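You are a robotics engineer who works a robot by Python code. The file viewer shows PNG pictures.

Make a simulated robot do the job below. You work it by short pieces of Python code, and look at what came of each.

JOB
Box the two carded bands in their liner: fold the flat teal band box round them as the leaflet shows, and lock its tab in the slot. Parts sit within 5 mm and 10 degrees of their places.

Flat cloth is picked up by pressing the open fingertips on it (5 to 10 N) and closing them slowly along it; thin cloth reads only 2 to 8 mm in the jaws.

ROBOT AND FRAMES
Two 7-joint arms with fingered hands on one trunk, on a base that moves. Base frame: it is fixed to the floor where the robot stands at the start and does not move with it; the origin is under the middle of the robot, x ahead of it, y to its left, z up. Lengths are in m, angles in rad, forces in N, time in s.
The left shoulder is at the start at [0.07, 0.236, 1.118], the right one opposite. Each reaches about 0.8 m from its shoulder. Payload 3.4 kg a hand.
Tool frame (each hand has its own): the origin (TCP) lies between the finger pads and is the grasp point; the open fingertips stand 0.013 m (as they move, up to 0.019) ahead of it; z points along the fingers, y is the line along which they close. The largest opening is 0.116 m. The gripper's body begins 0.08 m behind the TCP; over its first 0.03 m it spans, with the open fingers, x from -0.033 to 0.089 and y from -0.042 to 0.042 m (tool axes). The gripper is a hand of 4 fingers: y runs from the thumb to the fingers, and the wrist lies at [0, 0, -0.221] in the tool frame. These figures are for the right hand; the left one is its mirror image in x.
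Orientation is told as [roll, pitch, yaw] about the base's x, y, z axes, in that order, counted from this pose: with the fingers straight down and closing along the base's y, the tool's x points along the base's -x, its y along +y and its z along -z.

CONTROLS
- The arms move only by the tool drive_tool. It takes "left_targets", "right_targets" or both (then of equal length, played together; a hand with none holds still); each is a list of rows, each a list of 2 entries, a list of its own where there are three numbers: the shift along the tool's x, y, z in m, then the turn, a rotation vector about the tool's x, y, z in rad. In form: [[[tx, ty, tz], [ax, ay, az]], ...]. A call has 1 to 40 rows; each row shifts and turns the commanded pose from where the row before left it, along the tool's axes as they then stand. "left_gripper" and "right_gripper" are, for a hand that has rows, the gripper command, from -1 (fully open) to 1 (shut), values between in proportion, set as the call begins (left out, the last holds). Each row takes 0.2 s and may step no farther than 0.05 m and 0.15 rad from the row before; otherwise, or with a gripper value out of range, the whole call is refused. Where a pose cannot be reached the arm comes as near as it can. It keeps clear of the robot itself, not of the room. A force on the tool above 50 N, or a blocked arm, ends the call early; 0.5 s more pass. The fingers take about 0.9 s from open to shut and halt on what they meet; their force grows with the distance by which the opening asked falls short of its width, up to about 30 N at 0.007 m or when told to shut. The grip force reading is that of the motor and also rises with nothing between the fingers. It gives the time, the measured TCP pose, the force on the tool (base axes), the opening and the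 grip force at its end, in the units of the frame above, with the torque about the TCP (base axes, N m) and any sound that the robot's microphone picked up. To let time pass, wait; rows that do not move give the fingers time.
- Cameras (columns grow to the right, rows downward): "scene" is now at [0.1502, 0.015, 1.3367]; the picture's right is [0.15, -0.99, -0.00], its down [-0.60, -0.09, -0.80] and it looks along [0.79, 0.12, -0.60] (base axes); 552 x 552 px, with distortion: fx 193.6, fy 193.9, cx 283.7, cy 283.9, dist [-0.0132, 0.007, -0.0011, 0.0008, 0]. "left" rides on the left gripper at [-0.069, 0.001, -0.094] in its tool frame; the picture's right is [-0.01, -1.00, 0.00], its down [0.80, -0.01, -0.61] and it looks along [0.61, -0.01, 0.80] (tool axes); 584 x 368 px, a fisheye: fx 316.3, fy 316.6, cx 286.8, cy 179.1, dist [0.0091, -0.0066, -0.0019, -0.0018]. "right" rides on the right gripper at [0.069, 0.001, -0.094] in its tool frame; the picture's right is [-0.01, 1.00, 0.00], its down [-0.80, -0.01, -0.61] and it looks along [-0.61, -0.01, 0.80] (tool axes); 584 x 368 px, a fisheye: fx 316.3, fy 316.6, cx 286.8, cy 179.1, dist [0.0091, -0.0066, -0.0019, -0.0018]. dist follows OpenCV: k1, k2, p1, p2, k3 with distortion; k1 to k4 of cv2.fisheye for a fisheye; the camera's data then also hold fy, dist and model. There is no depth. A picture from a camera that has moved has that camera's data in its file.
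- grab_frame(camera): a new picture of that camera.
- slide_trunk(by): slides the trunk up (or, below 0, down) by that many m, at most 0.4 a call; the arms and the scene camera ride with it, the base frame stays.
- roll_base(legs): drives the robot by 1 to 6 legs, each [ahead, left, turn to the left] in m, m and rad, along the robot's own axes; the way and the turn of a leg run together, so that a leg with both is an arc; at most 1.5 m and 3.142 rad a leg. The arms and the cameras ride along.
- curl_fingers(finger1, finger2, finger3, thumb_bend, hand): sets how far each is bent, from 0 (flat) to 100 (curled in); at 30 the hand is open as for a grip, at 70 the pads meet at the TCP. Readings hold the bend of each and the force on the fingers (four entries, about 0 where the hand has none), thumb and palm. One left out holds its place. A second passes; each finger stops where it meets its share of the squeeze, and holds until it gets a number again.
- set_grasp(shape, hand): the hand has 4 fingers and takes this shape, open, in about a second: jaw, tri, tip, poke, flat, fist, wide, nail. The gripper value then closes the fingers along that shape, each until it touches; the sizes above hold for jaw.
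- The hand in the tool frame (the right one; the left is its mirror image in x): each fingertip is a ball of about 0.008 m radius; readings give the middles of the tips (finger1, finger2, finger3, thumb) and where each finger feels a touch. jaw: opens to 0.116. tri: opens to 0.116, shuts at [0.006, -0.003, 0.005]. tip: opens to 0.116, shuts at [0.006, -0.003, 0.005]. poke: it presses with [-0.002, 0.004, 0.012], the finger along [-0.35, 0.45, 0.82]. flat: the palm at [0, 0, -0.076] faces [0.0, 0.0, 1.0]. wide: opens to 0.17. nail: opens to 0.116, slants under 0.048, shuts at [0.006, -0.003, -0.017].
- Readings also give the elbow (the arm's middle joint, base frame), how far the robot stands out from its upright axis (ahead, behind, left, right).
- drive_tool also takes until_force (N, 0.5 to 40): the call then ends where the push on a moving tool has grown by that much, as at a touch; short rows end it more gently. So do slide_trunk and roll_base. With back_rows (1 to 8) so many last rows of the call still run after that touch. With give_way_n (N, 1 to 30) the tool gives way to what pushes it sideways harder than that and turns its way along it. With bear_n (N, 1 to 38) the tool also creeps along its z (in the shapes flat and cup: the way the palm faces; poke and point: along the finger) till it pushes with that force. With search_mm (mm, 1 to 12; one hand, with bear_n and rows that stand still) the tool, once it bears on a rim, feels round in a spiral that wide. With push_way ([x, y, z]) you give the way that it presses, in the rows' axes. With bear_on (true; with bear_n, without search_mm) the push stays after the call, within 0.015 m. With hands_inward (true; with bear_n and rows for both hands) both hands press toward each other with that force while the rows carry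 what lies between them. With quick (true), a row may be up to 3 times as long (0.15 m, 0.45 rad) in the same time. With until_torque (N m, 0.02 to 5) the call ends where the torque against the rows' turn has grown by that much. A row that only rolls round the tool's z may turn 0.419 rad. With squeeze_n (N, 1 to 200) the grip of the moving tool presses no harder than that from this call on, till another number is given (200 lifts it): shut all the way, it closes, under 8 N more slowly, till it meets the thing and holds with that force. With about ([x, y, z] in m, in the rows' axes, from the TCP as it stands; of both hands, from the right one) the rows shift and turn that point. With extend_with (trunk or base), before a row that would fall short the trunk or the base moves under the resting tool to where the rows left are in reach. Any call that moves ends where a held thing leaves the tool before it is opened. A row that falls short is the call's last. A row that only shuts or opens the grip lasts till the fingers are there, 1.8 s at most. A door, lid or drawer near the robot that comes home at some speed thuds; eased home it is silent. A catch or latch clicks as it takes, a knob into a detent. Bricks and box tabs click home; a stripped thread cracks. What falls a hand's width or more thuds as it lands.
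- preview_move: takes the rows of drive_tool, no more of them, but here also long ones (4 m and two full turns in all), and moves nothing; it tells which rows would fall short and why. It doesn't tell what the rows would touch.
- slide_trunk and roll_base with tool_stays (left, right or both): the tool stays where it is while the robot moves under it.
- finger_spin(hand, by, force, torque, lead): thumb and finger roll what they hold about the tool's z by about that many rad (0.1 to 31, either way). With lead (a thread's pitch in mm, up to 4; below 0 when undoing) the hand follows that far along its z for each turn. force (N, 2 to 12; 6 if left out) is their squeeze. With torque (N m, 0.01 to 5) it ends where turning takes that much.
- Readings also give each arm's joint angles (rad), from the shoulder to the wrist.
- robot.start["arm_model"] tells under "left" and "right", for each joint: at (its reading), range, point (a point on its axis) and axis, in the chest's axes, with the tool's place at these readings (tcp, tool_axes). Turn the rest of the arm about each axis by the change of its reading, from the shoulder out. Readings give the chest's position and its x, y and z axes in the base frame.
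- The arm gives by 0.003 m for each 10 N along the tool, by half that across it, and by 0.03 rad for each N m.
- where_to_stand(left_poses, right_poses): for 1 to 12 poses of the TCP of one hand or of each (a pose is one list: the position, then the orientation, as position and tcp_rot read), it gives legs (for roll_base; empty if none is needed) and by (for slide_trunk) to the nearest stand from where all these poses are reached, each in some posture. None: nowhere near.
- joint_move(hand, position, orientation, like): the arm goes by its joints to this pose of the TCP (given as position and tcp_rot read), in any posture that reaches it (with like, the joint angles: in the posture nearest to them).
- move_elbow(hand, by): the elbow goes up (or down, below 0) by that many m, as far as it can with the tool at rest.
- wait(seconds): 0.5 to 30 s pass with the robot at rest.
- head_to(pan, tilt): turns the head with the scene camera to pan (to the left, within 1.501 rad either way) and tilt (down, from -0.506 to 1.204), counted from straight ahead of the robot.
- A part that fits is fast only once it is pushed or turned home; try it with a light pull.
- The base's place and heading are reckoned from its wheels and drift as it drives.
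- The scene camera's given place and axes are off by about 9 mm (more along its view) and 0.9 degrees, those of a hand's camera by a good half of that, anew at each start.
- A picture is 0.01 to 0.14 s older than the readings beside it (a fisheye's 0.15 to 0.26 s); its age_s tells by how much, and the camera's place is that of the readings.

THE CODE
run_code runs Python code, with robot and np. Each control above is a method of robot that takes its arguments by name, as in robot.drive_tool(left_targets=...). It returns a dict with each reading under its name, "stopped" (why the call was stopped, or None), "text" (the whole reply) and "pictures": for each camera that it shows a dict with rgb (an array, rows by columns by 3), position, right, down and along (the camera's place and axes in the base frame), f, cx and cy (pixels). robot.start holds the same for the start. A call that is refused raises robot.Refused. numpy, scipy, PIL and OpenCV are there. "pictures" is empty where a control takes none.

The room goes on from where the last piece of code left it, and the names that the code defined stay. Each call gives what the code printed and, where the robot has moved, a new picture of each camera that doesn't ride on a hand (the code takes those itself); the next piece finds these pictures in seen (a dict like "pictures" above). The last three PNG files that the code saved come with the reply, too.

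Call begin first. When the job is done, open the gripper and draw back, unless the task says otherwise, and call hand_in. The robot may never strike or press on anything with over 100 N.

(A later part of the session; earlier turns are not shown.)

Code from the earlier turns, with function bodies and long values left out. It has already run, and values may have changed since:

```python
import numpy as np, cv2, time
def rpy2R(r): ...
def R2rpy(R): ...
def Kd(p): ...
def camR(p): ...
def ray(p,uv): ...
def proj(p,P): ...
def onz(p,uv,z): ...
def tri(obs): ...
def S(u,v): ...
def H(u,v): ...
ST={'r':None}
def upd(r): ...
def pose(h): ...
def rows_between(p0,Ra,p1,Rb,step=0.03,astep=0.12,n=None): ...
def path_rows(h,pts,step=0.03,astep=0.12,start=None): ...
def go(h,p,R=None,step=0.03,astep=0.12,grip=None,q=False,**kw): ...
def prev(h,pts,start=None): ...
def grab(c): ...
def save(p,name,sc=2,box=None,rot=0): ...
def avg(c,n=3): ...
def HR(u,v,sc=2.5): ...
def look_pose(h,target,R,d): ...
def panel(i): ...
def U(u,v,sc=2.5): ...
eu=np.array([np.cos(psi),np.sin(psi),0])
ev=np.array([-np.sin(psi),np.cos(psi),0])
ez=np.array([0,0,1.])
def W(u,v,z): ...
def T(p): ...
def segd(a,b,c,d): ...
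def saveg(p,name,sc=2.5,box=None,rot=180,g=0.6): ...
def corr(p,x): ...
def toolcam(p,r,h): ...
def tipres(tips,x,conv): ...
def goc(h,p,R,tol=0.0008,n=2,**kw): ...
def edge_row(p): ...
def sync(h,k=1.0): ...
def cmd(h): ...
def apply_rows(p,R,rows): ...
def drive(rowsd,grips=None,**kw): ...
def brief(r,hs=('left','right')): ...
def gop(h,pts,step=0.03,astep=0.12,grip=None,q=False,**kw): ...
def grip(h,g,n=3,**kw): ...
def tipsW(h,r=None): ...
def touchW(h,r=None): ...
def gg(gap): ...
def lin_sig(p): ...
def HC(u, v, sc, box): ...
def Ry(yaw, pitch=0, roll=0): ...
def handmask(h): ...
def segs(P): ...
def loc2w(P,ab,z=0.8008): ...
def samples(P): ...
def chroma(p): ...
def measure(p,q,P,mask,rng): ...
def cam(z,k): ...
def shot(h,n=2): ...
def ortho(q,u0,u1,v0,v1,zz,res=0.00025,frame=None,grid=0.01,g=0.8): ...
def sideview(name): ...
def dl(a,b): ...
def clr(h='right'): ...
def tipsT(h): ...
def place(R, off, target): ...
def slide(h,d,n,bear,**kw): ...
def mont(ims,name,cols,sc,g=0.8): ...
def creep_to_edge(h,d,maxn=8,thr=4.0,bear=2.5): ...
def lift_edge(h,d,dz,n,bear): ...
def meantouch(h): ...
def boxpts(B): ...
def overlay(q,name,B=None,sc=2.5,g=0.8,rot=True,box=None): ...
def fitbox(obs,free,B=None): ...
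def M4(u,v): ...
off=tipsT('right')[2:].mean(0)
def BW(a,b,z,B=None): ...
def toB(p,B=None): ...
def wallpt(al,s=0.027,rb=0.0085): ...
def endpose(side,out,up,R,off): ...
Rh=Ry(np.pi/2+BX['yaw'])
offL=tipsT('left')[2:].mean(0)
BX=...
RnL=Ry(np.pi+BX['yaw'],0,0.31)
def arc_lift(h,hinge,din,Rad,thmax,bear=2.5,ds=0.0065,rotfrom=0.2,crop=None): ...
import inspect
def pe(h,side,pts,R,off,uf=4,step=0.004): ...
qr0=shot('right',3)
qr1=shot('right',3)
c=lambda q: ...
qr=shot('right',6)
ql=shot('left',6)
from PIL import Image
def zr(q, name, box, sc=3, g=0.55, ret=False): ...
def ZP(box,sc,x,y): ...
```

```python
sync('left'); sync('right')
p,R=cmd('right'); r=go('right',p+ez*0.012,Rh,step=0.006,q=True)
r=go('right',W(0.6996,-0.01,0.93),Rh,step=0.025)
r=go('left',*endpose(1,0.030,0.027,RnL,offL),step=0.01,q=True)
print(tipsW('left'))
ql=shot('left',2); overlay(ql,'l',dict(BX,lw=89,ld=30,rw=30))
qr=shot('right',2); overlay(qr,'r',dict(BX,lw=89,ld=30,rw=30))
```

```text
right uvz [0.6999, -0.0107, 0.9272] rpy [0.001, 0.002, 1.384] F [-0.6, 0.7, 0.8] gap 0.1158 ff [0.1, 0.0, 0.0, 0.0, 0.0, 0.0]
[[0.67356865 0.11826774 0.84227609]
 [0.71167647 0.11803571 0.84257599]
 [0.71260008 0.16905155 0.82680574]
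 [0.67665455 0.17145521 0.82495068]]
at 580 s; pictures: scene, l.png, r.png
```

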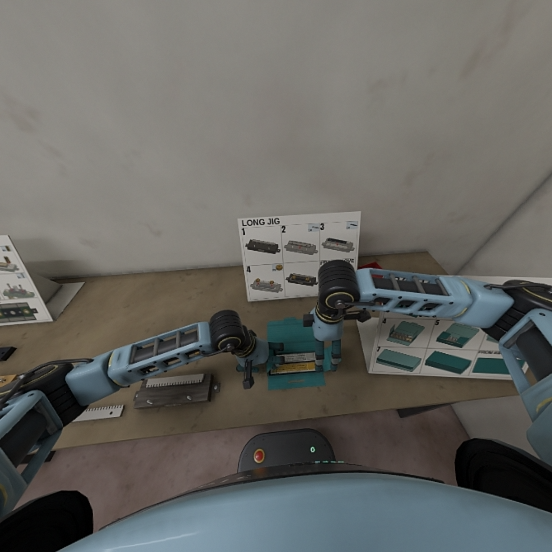

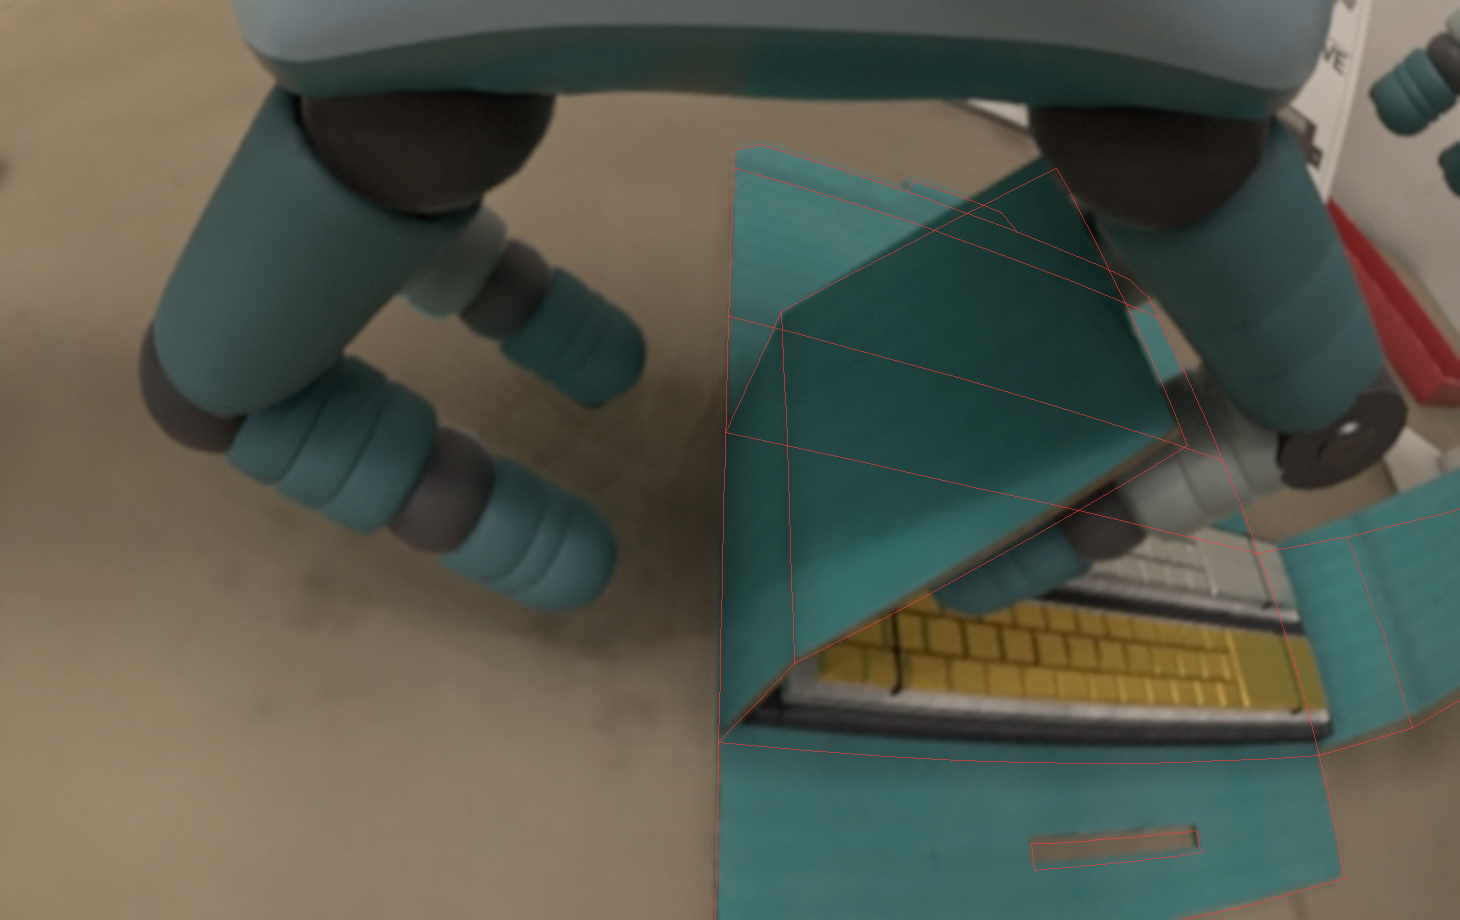

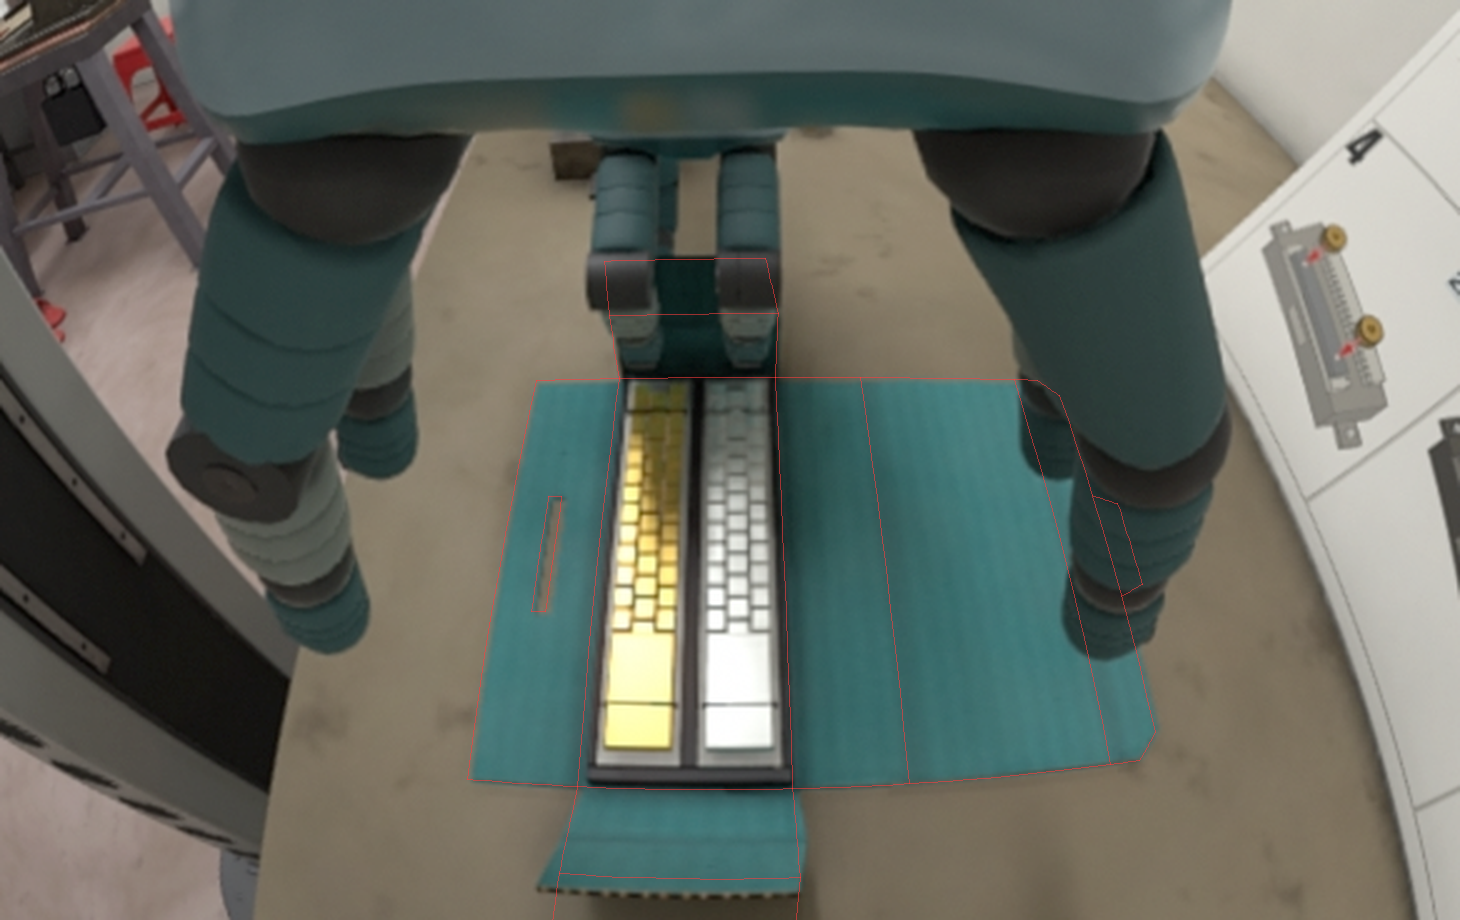

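```python
Bf=fitbox([(qr,'rf0',HR(578,786)),(qr,'rb0',HR(795,790)),(qr,'rf2',HR(538,888)),(qr,'rb2',HR(799,893)),(qr,'rb1',HR(806,843)),(qr,'rF',HR(471,779)),(qr,'lF',HR(537,381)),(ql,'rf1',HR(1430,715))],['cu','cv','yaw','rw','rd'],dict(BX,rw=50,lw=89,ld=30))
r=go('left',*endpose(1,0.014,0.028,RnL,offL),step=0.008,q=True)
p,R=cmd('left')
r=go('left',p+ez*0.085,RnL,step=0.012)
print(tipsW('left'))
upd(robot.set_grasp(shape='jaw',hand='left')); sync('left')
# right hand further out of the way, in nail shape
r=go('right',W(0.69,-0.05,0.95),Rh,step=0.03,q=True)
clr('right')
RhL=Ry(np.pi/2+BX['yaw'],0,0)
print(np.round(Rh,3),np.round(RhL,3))
prev('left',[(W(0.6996,0.12,0.93),RhL),(BW(0.0098,0.03,0.13),RhL),(BW(0.0098,0.03,0.012),RhL)])
```

```text
{'cu': 0.6903, 'cv': 0.0566, 'yaw': -0.0193, 'rw': 49.734, 'rd': 19.2805} res [-1.3 -0.4 -0.6  1.   1.7 -0.1  1.1  0.  -0.2 -0.3  0.2 -0.7  0.4 -0.
  1.7  1.7]
left uvz [0.6928, 0.1223, 0.9085] rpy [0.309, 0.001, 2.954] F [0.1, -0.2, 0.1] gap 0.0452 ff [0.1, 0.0, 0.1, 0.0, 0.0, 0.1]
[[0.67293525 0.10080054 0.93043199]
 [0.71104306 0.10056799 0.93073354]
 [0.71196743 0.15161526 0.91506536]
 [0.676022   0.15402255 0.91321313]]
elbow [ 0.593 -0.334  1.142] wrist [ 0.692 -0.048  1.169] to leaflet: forearm 0.159 hand 0.122 cam 0.094
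[[-0.184 -0.983  0.   ]
 [-0.983  0.184  0.   ]
 [ 0.     0.    -1.   ]] [[-0.186 -0.983  0.   ]
 [-0.983  0.186  0.   ]
 [ 0.     0.    -1.   ]]
at 585 s; pictures: scene
```

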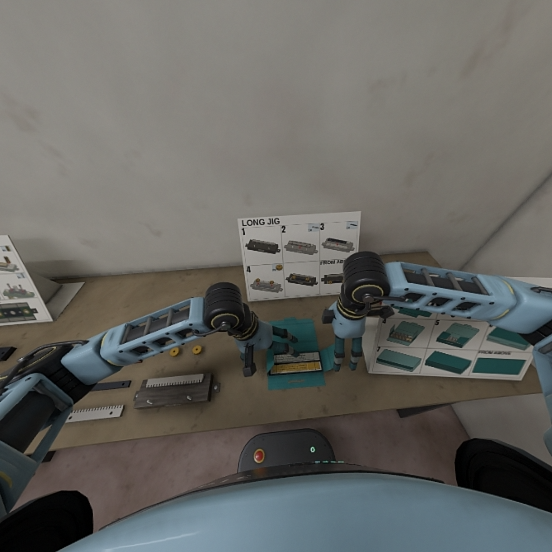

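```python
BX.update(cu=0.6903,cv=0.0566,yaw=-0.022,rw=50,rd=19,lw=89,ld=30)
da=eu*np.cos(BX['yaw'])+ev*np.sin(BX['yaw']); db=np.cross(ez,da)
RL0=Ry(np.pi+BX['yaw'],0,0)
r=gop('left',[(W(0.72,0.11,0.93),RL0),(BW(0.098,0.022,0.12),RL0)],grip=gg(0.09)) if 'grip' in inspect.signature(gop).parameters else None
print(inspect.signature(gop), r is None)
if r is None:
    r=go('left',W(0.72,0.11,0.93),RL0,grip=gg(0.09),q=True); r=go('left',BW(0.098,0.022,0.12),RL0,q=True)
r=go('left',BW(0.098,0.022,0.025),RL0,step=0.025)
r=go('left',BW(0.098,0.022,0.008),RL0,step=0.004,until_force=3); sync('left')
r=drive({'left':[[[0,0,0],[0,0,0]]]*6},bear_n=8,bear_on=True); brief(r); print(touchW('left'))
upd(robot.set_grasp(shape='nail',hand='right')); sync('right')
Rn=Ry(BX['yaw'],0,-0.31) if (Ry(BX['yaw'],0,-0.31)@off)[2]<(Ry(BX['yaw'],0,0.31)@off)[2] else Ry(BX['yaw'],0,0.31)
print(np.round(Rn,3), Rn@off, RnL@offL)
```

```text
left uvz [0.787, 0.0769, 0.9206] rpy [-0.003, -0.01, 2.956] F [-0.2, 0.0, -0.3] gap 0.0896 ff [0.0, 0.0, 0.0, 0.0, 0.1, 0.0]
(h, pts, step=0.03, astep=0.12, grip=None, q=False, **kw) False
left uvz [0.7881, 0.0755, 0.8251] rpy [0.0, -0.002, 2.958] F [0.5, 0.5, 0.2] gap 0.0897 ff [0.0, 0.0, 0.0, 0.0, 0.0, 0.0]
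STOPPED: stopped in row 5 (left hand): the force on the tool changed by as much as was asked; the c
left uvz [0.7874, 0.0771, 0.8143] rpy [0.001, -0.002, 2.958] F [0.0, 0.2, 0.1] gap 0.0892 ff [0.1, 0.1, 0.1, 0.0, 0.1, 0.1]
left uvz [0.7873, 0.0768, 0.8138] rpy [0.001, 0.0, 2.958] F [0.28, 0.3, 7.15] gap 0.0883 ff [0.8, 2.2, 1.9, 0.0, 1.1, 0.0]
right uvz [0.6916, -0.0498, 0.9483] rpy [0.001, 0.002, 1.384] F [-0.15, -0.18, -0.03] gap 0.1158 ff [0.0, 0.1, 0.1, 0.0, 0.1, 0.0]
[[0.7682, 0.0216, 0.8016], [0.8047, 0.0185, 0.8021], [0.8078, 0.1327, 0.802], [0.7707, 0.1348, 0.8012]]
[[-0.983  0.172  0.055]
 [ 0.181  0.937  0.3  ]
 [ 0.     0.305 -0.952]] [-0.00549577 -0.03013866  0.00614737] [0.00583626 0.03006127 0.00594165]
at 593 s; pictures: scene
```

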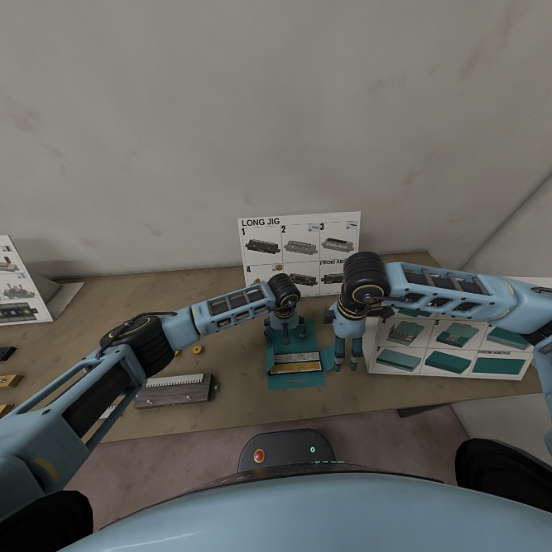

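```python
r=go('right',*endpose(-1,0.058,0.14,Rn,off),grip=gg(0.045),astep=0.13); clr('right')
r=go('right',*endpose(-1,0.058,0.085,Rn,off),step=0.02,q=True); clr('right')
r=go('right',*endpose(-1,0.058,0.028,Rn,off),step=0.008,until_force=3); clr('right')
qr=shot('right',2); overlay(qr,'r',BX)
ql=shot('left',2); overlay(ql,'l',BX)
```

```text
right uvz [0.6876, -0.0546, 0.9351] rpy [0.313, 0.0, -0.184] F [0.6, -0.5, -0.5] gap 0.0438 ff [0.0, 0.0, 0.1, 0.0, 0.1, 0.1]
elbow [ 0.519 -0.381  1.147] wrist [ 0.686 -0.123  1.145] to leaflet: forearm 0.138 hand 0.111 cam 0.157
elbow [ 0.521 -0.372  1.136] wrist [ 0.687 -0.12   1.091] to leaflet: forearm 0.114 hand 0.097 cam 0.134
right uvz [0.6879, -0.0527, 0.8243] rpy [0.313, 0.002, -0.183] F [-0.6, -0.4, -0.9] gap 0.0438 ff [0.0, 0.1, 0.0, 0.0, 0.0, 0.1]
elbow [ 0.525 -0.369  1.113] wrist [ 0.687 -0.121  1.035] to leaflet: forearm 0.09 hand 0.081 cam 0.112
at 602 s; pictures: scene, r.png, l.png
```

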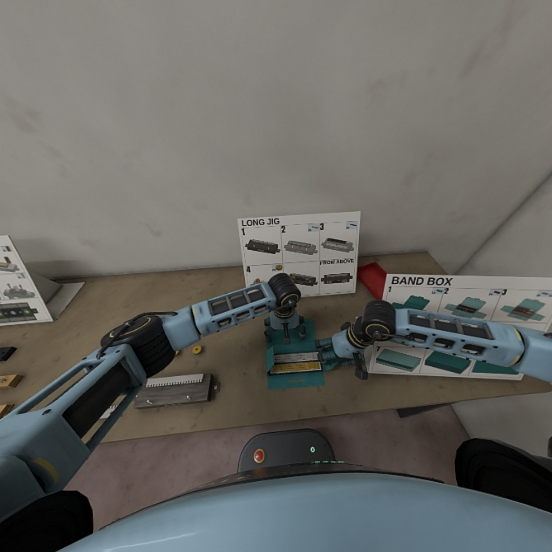

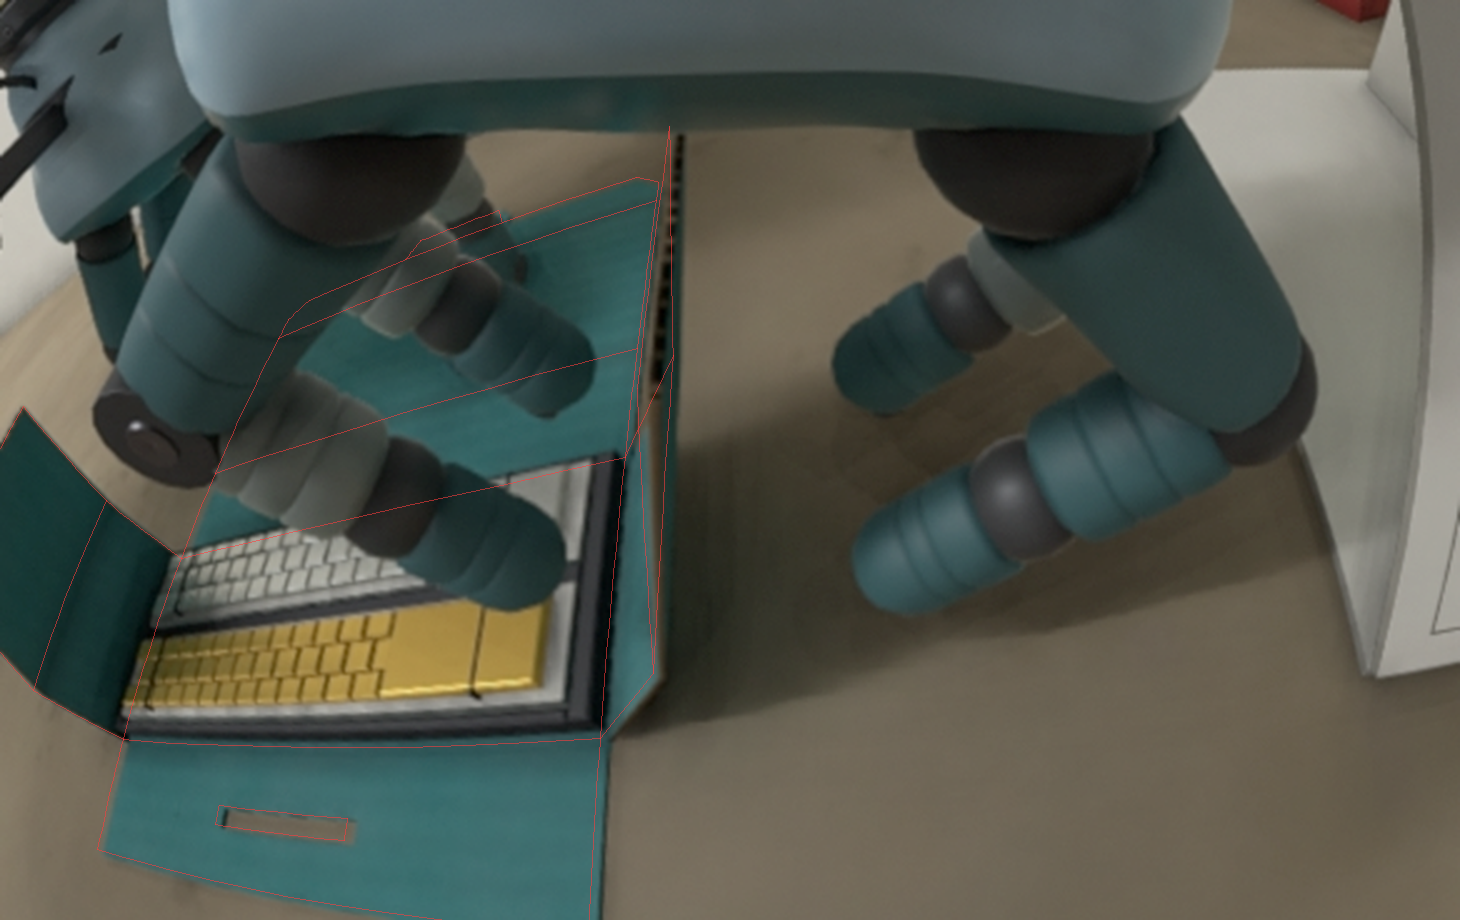

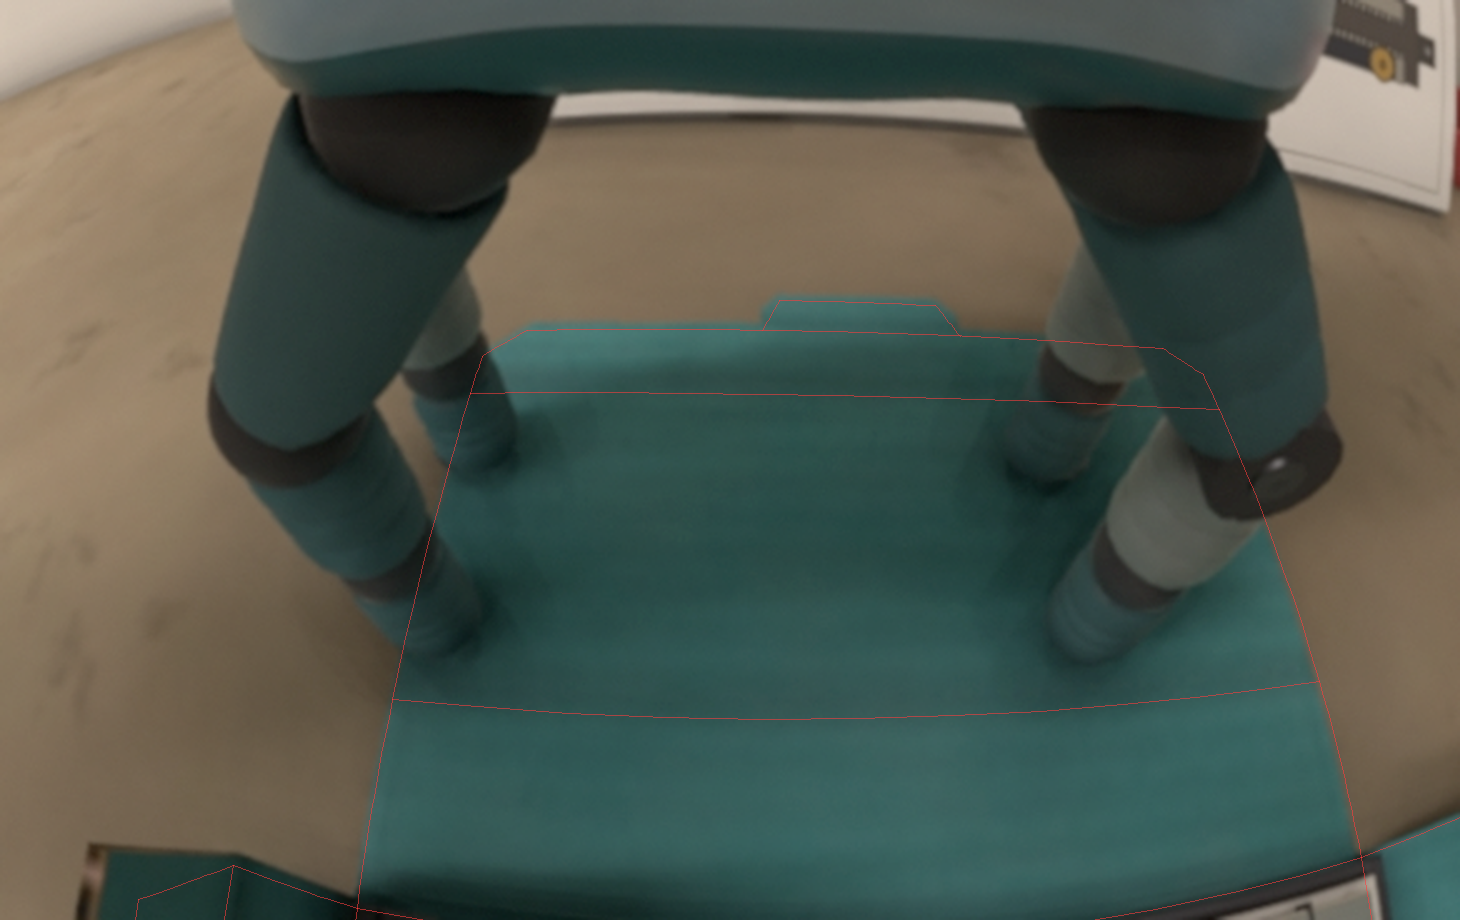

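```python
r=pe('right',-1,[(0.035,0.025),(0.022,0.026),(0.014,0.027)]+[(wallpt(a,0.027,0.0075)[0]+0.001,wallpt(a,0.027,0.0075)[1]) for a in (90,96,101)],Rn,off,uf=3,step=0.003)
print(ST['r']['right_finger forces'])
qr=shot('right',2); overlay(qr,'r',dict(BX,rw=101))
ql=shot('left',2); zr(ql,'l',(0,760,1460,920),1,0.8)
```

```text
(0.035, 0.025) F [-0.4, -0.5, 0.2] ff [0.1, 0.0, 0.0, 0.0] [] None
(0.022, 0.026) F [0.2, 0.2, 0.5] ff [0.0, 0.0, 0.1, 0.1] [] None
(0.014, 0.027) F [0.1, -0.4, -0.8] ff [0.1, 0.1, 0.2, 0.1] [] None
(np.float64(0.0085), np.float64(0.027)) F [-0.2, -0.6, 0.5] ff [0.1, 0.1, 0.3, 0.0] [] None
(np.float64(0.0056), np.float64(0.0276)) F [1.1, -1.4, -0.4] ff [0.0, 0.0, 0.4, 0.0] [None, None, [0.7073, -0.0255, 0.828], [0.6696, -0.024, 0.827]] None
(np.float64(0.0032), np.float64(0.0279)) F [0.3, 0.3, 0.9] ff [0.0, 0.0, 0.3, 0.0] [None, None, [0.7055, -0.0211, 0.8247], [0.6678, -0.0211, 0.8247]] None
[0.0, 0.0, 0.3, 0.0, 0.6, 0.0]
at 611 s; pictures: scene, r.png, l.png
```

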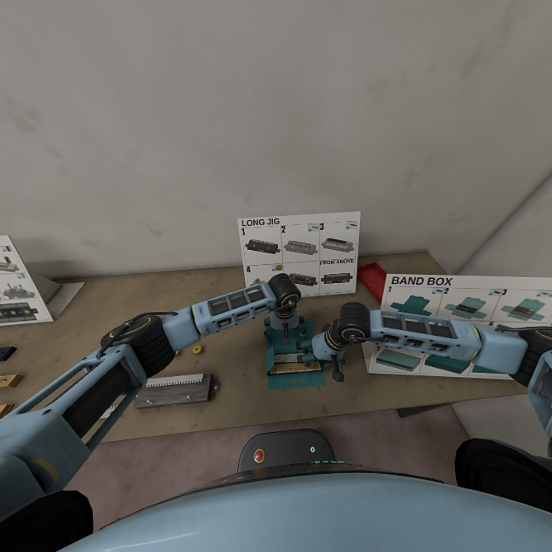

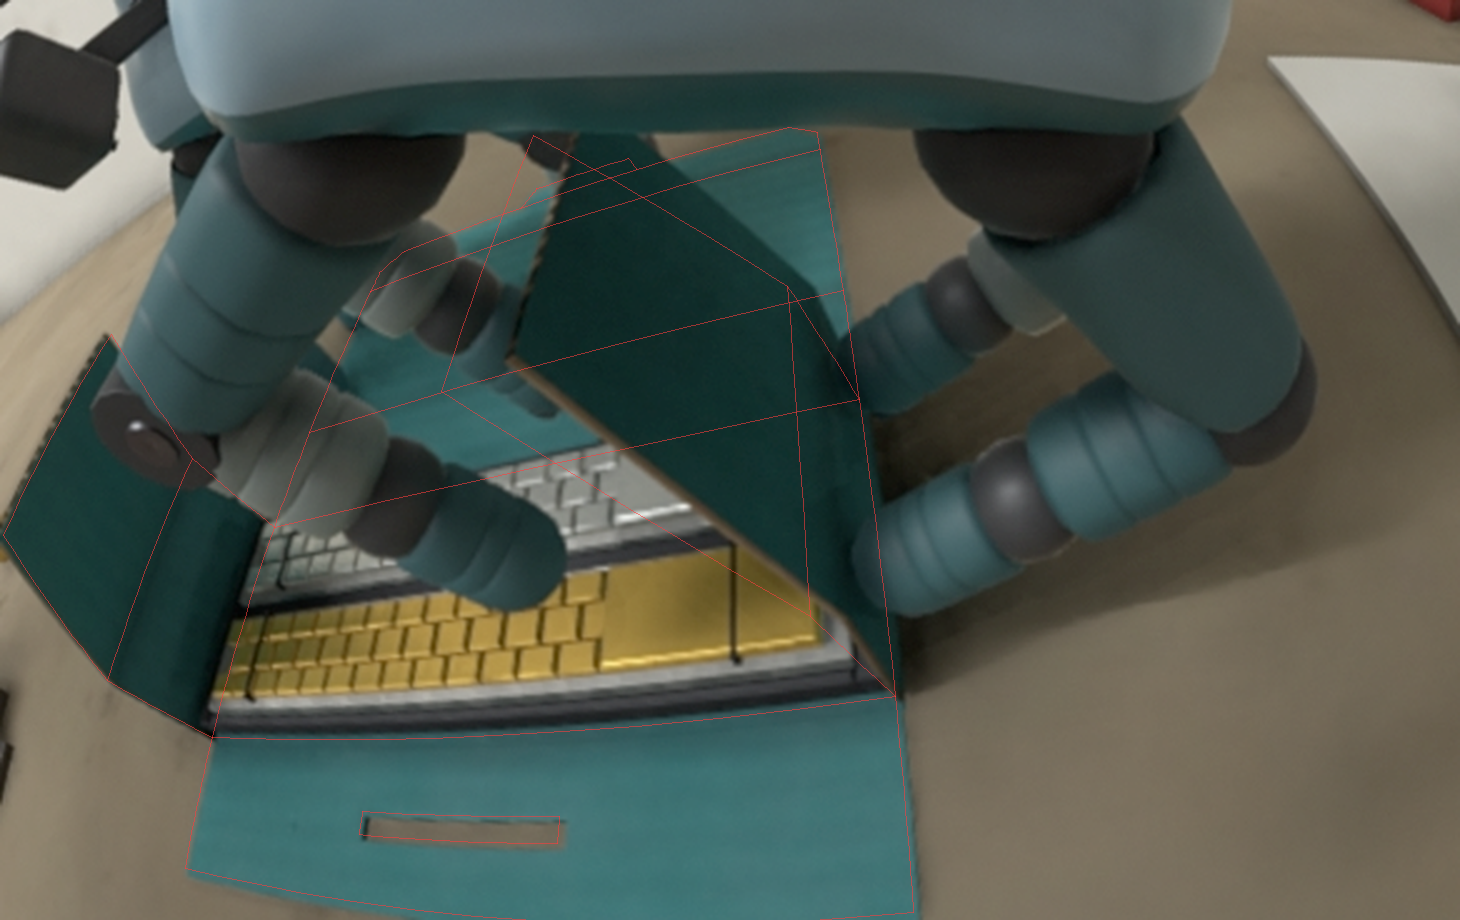

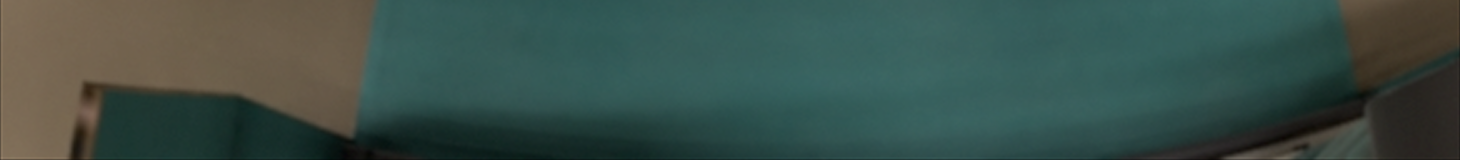

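```python
for o in (0.002,0.0008):
    r=pe('right',-1,[(o,0.028)],Rn,off,uf=2,step=0.002); upd(robot.wait(seconds=0.5)); print(ST['r']['right_finger forces'],ST['r']['right_contact_force'])
    if ST['r']['right_finger forces'][2]+ST['r']['right_finger forces'][4]>1.6: break
qr=shot('right',2); overlay(qr,'r',dict(BX,rw=101))
for i in range(3):
    upd(robot.wait(seconds=5)); print(ST['r']['right_finger forces'],ST['r']['right_contact_force'])
r=go('right',*endpose(-1,0.020,0.028,Rn,off),step=0.005)
qr2=shot('right',2); overlay(qr2,'r2',dict(BX,rw=85))
```

```text
(0.002, 0.028) F [-1.1, -0.7, -0.2] ff [0.0, 0.0, 0.5, 0.0] [None, None, [0.7059, -0.0215, 0.8273], [0.6689, -0.0213, 0.8273]] None
[0.0, 0.0, 0.4, 0.1, 0.4, 0.0] [-0.6, -0.7, -0.2]
(0.0008, 0.028) F [-0.4, -0.3, 0.4] ff [0.0, 0.1, 0.4, 0.1] [None, None, [0.7066, -0.0203, 0.8256], [0.6691, -0.0199, 0.8261]] None
[0.0, 0.0, 0.4, 0.0, 0.5, 0.1] [-0.6, -0.9, 0.0]
[0.0, 0.1, 0.3, 0.0, 0.3, 0.1] [-0.9, -1.1, -0.5]
[0.0, 0.1, 0.3, 0.0, 0.3, 0.0] [0.1, -0.6, 0.3]
[0.0, 0.0, 0.3, 0.0, 0.2, 0.0] [0.1, -1.0, 0.2]
right uvz [0.689, -0.0145, 0.8219] rpy [0.311, -0.003, -0.177] F [-0.5, 0.2, -0.3] gap 0.0442 ff [0.0, 0.0, 0.0, 0.0, 0.0, 0.1]
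at 630 s; pictures: scene, r.png, r2.png
```

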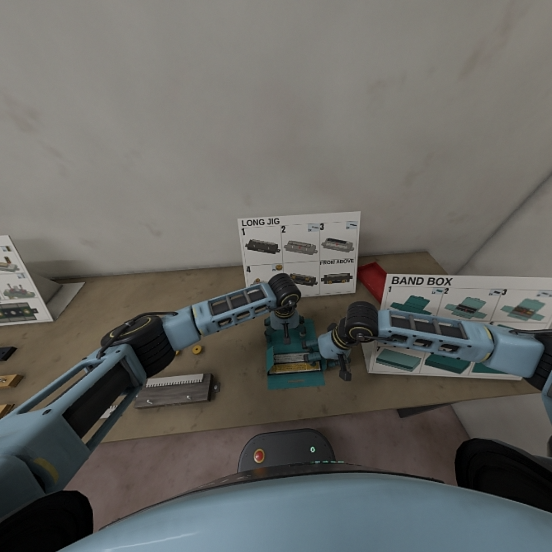

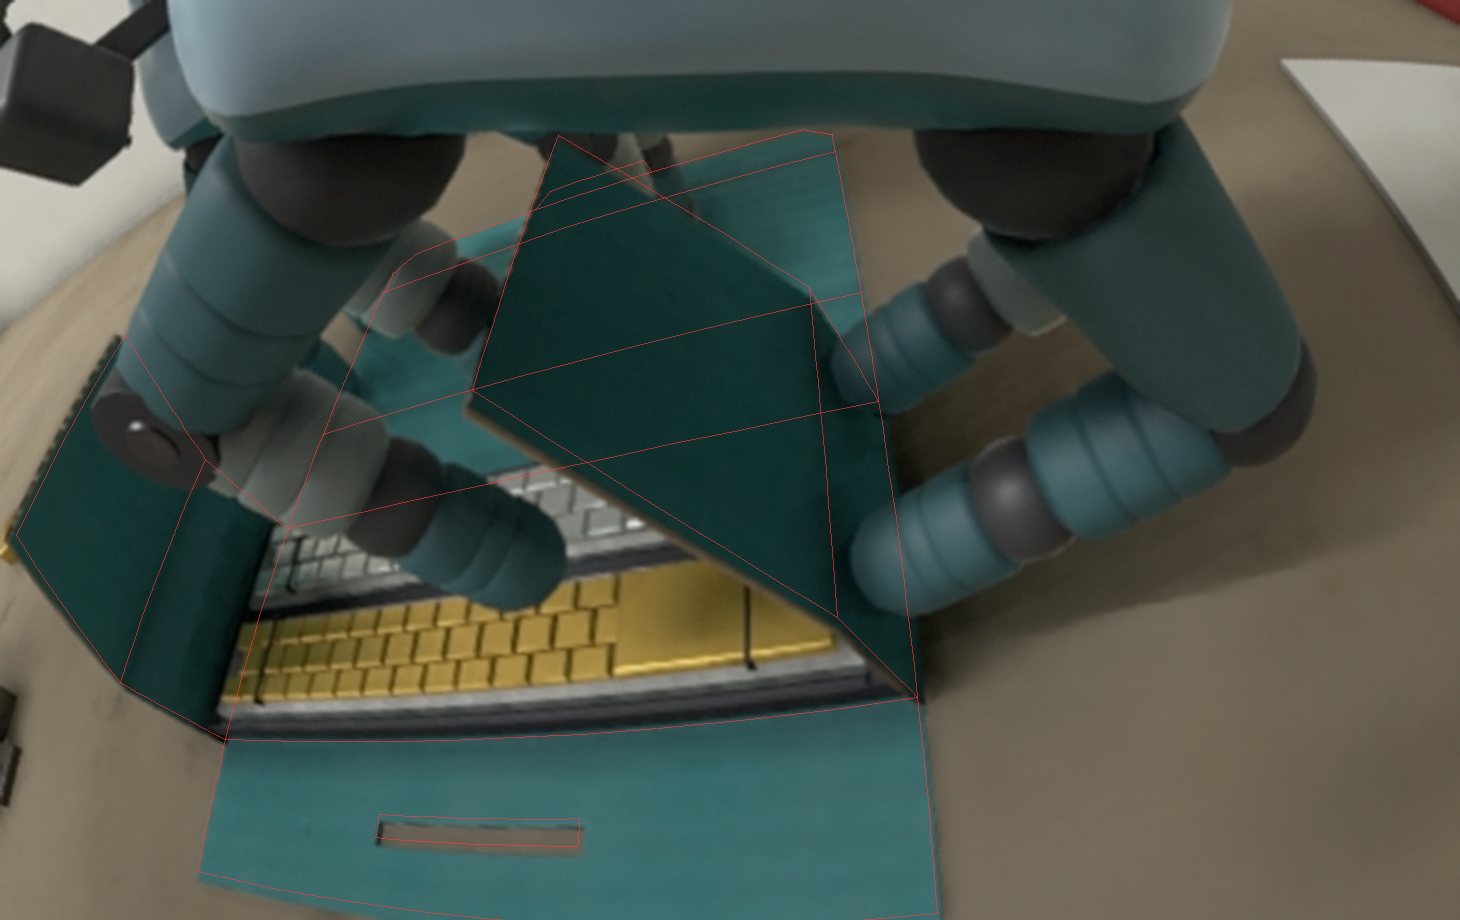

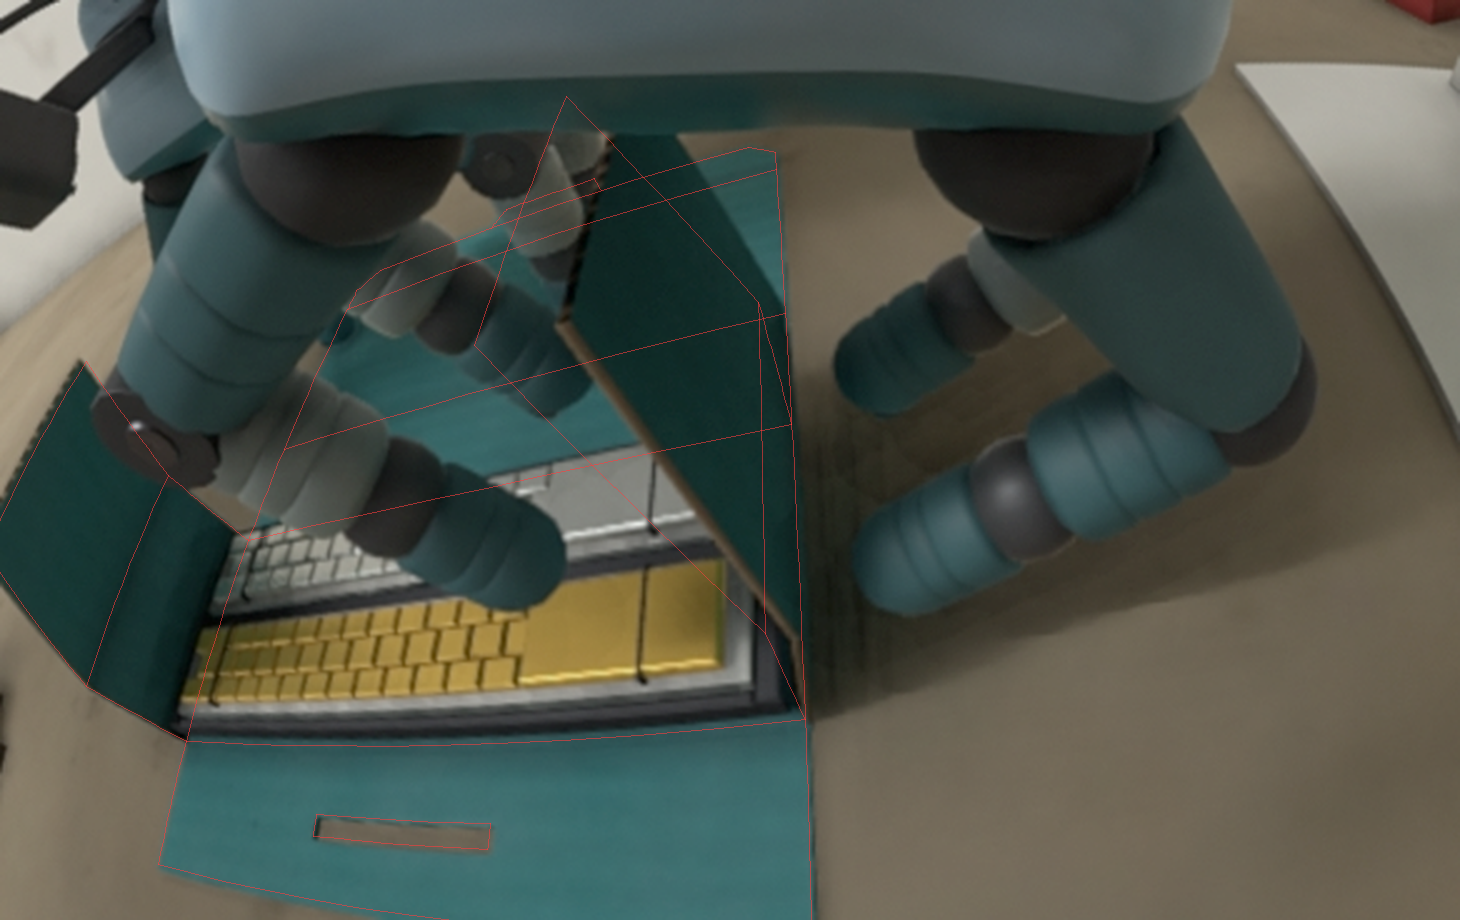

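```python
BX.update(rw=78)
sync('left'); p,R=cmd('left')
r=go('left',p+ez*0.008,RL0,step=0.004,q=True)
r=go('left',BW(0.128,0.010,0.020),RL0,step=0.02,q=True)
r=drive({'left':[[[0,0,0.002],[0,0,0]]]*2+[[[0,0,0],[0,0,0]]]*8},bear_n=7,bear_on=True); brief(r,('left',)); print(touchW('left'))
def flappt(tw,phi,s,rb=0.0085):
    tw,phi=np.radians(tw),np.radians(phi)
    return (round(0.034*np.cos(tw)+s*np.cos(phi)+rb*np.sin(phi),4), round(0.034*np.sin(tw)+s*np.sin(phi)-rb*np.cos(phi),4))
def endpose2(side,out,up,R,off,a=0): return (place(R,off,BW(a,side*(0.0828+out),up)),R)
def pe(h,side,pts,R,off,uf=4,step=0.004,a=0):
    for o,u in pts:
        r=go(h,*endpose2(side,o,u,R,off,a),step=step,q=True,until_force=uf)
        print((round(float(o),4),round(float(u),4)),'F',r[h+'_contact_force'],'ff',r[h+'_finger forces'][:5],touchW(h),r['stopped'])
        if r['stopped']: sync(h); break
    return r
r=pe('right',-1,[(0.018,0.066),flappt(90,109,0.034),flappt(101,122,0.034),flappt(103,137,0.034)],Rn,off,uf=3,a=-0.002)
qr=shot('right',2); overlay(qr,'r',dict(BX,rw=103,rd=34))
```

```text
left uvz [0.8175, 0.0636, 0.814] rpy [-0.002, 0.0, 2.956] F [0.84, -0.55, 8.27] gap 0.0924 ff [0.9, 1.9, 0.6, 0.0, 5.0, 0.0]
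[[0.7965, 0.0082, 0.8022], [0.835, 0.0063, 0.8015], [0.836, 0.1168, 0.8013], [0.7981, 0.123, 0.8024]]
(0.018, 0.066) F [0.8, 0.5, -0.3] ff [0.1, 0.1, 0.1, 0.0, 0.1] [] None
(-0.003, 0.0689) F [0.3, -0.7, 0.1] ff [0.1, 0.0, 0.2, 0.0, 0.0] [] None
(-0.0173, 0.0667) F [-0.6, -0.1, 0.0] ff [0.0, 0.1, 0.0, 0.0, 0.0] [] None
(-0.0267, 0.0625) F [-0.4, 0.2, 0.4] ff [0.0, 0.0, 0.0, 0.0, 0.3] [None, None, None, [0.6696, 0.0036, 0.8542]] None
at 642 s; pictures: scene, r.png
```

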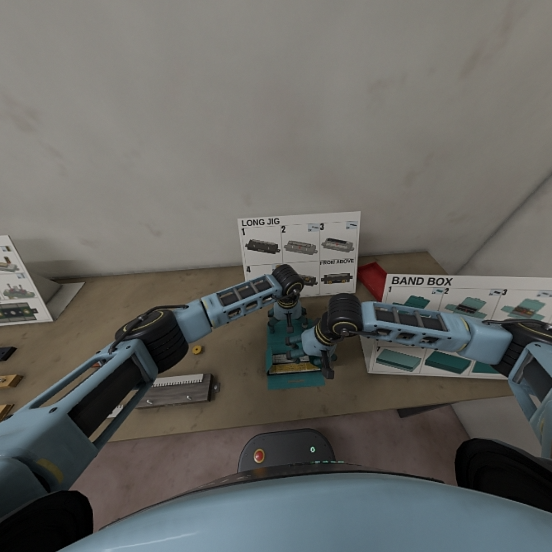

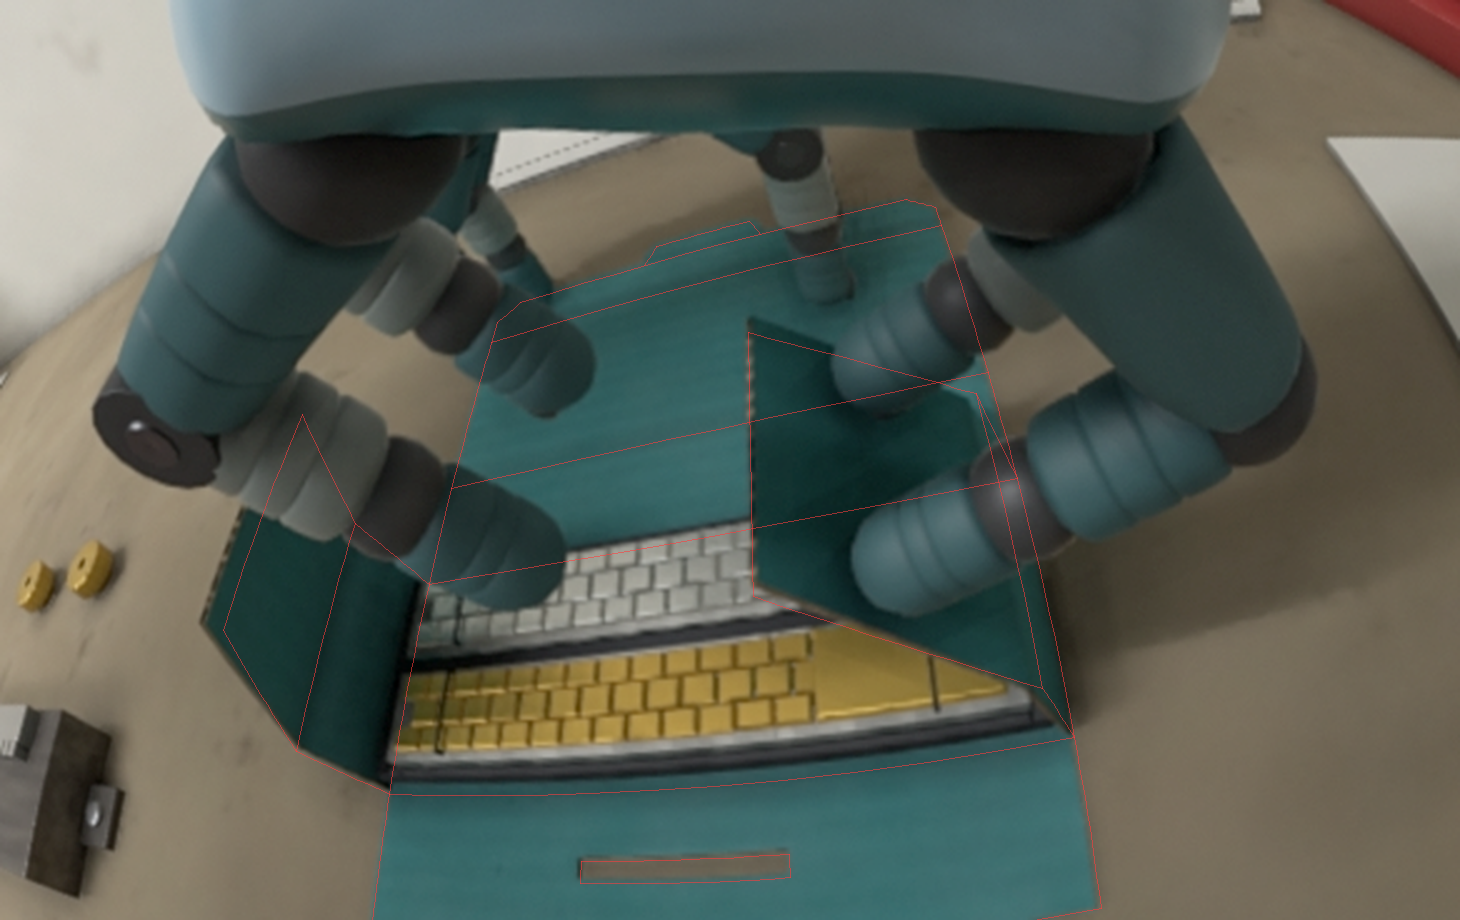

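```python
r=pe('right',-1,[flappt(104,150,0.034),flappt(104,165,0.032),flappt(103,180,0.030)],Rn,off,uf=3,a=-0.002)
Rn2=Ry(BX['yaw'],0,0.14)
r=pe('right',-1,[flappt(98,192,0.026,0.0095),flappt(90,200,0.021,0.0100)],Rn2,off,uf=3,a=-0.002,step=0.003)
qr=shot('right',2); overlay(qr,'r',dict(BX,rw=90,rd=110))
```

```text
(-0.0334, 0.0574) F [-0.1, -1.1, 0.6] ff [0.0, 0.0, 0.2, 0.1, 0.6] [None, None, None, [0.6725, 0.0115, 0.8483]] None
(-0.0369, 0.0495) F [-0.3, -0.2, 0.9] ff [0.1, 0.0, 0.0, 0.0, 0.9] [None, None, None, [0.6735, 0.0132, 0.8406]] None
(-0.0376, 0.0416) F [-0.2, -0.4, 0.5] ff [0.0, 0.0, 0.7, 0.0, 0.0] [None, None, [0.7033, 0.0127, 0.835], None] None
(-0.0321, 0.0376) F [-0.6, 0.1, 1.1] ff [0.0, 0.0, 0.9, 0.0, 0.0] [None, None, [0.7071, 0.0082, 0.8298], None] None
(-0.0232, 0.0362) F [0.6, 0.2, 1.6] ff [0.0, 0.0, 0.8, 0.1, 0.0] [None, None, [0.7058, -0.0032, 0.8275], None] None
at 649 s; pictures: scene, r.png
```

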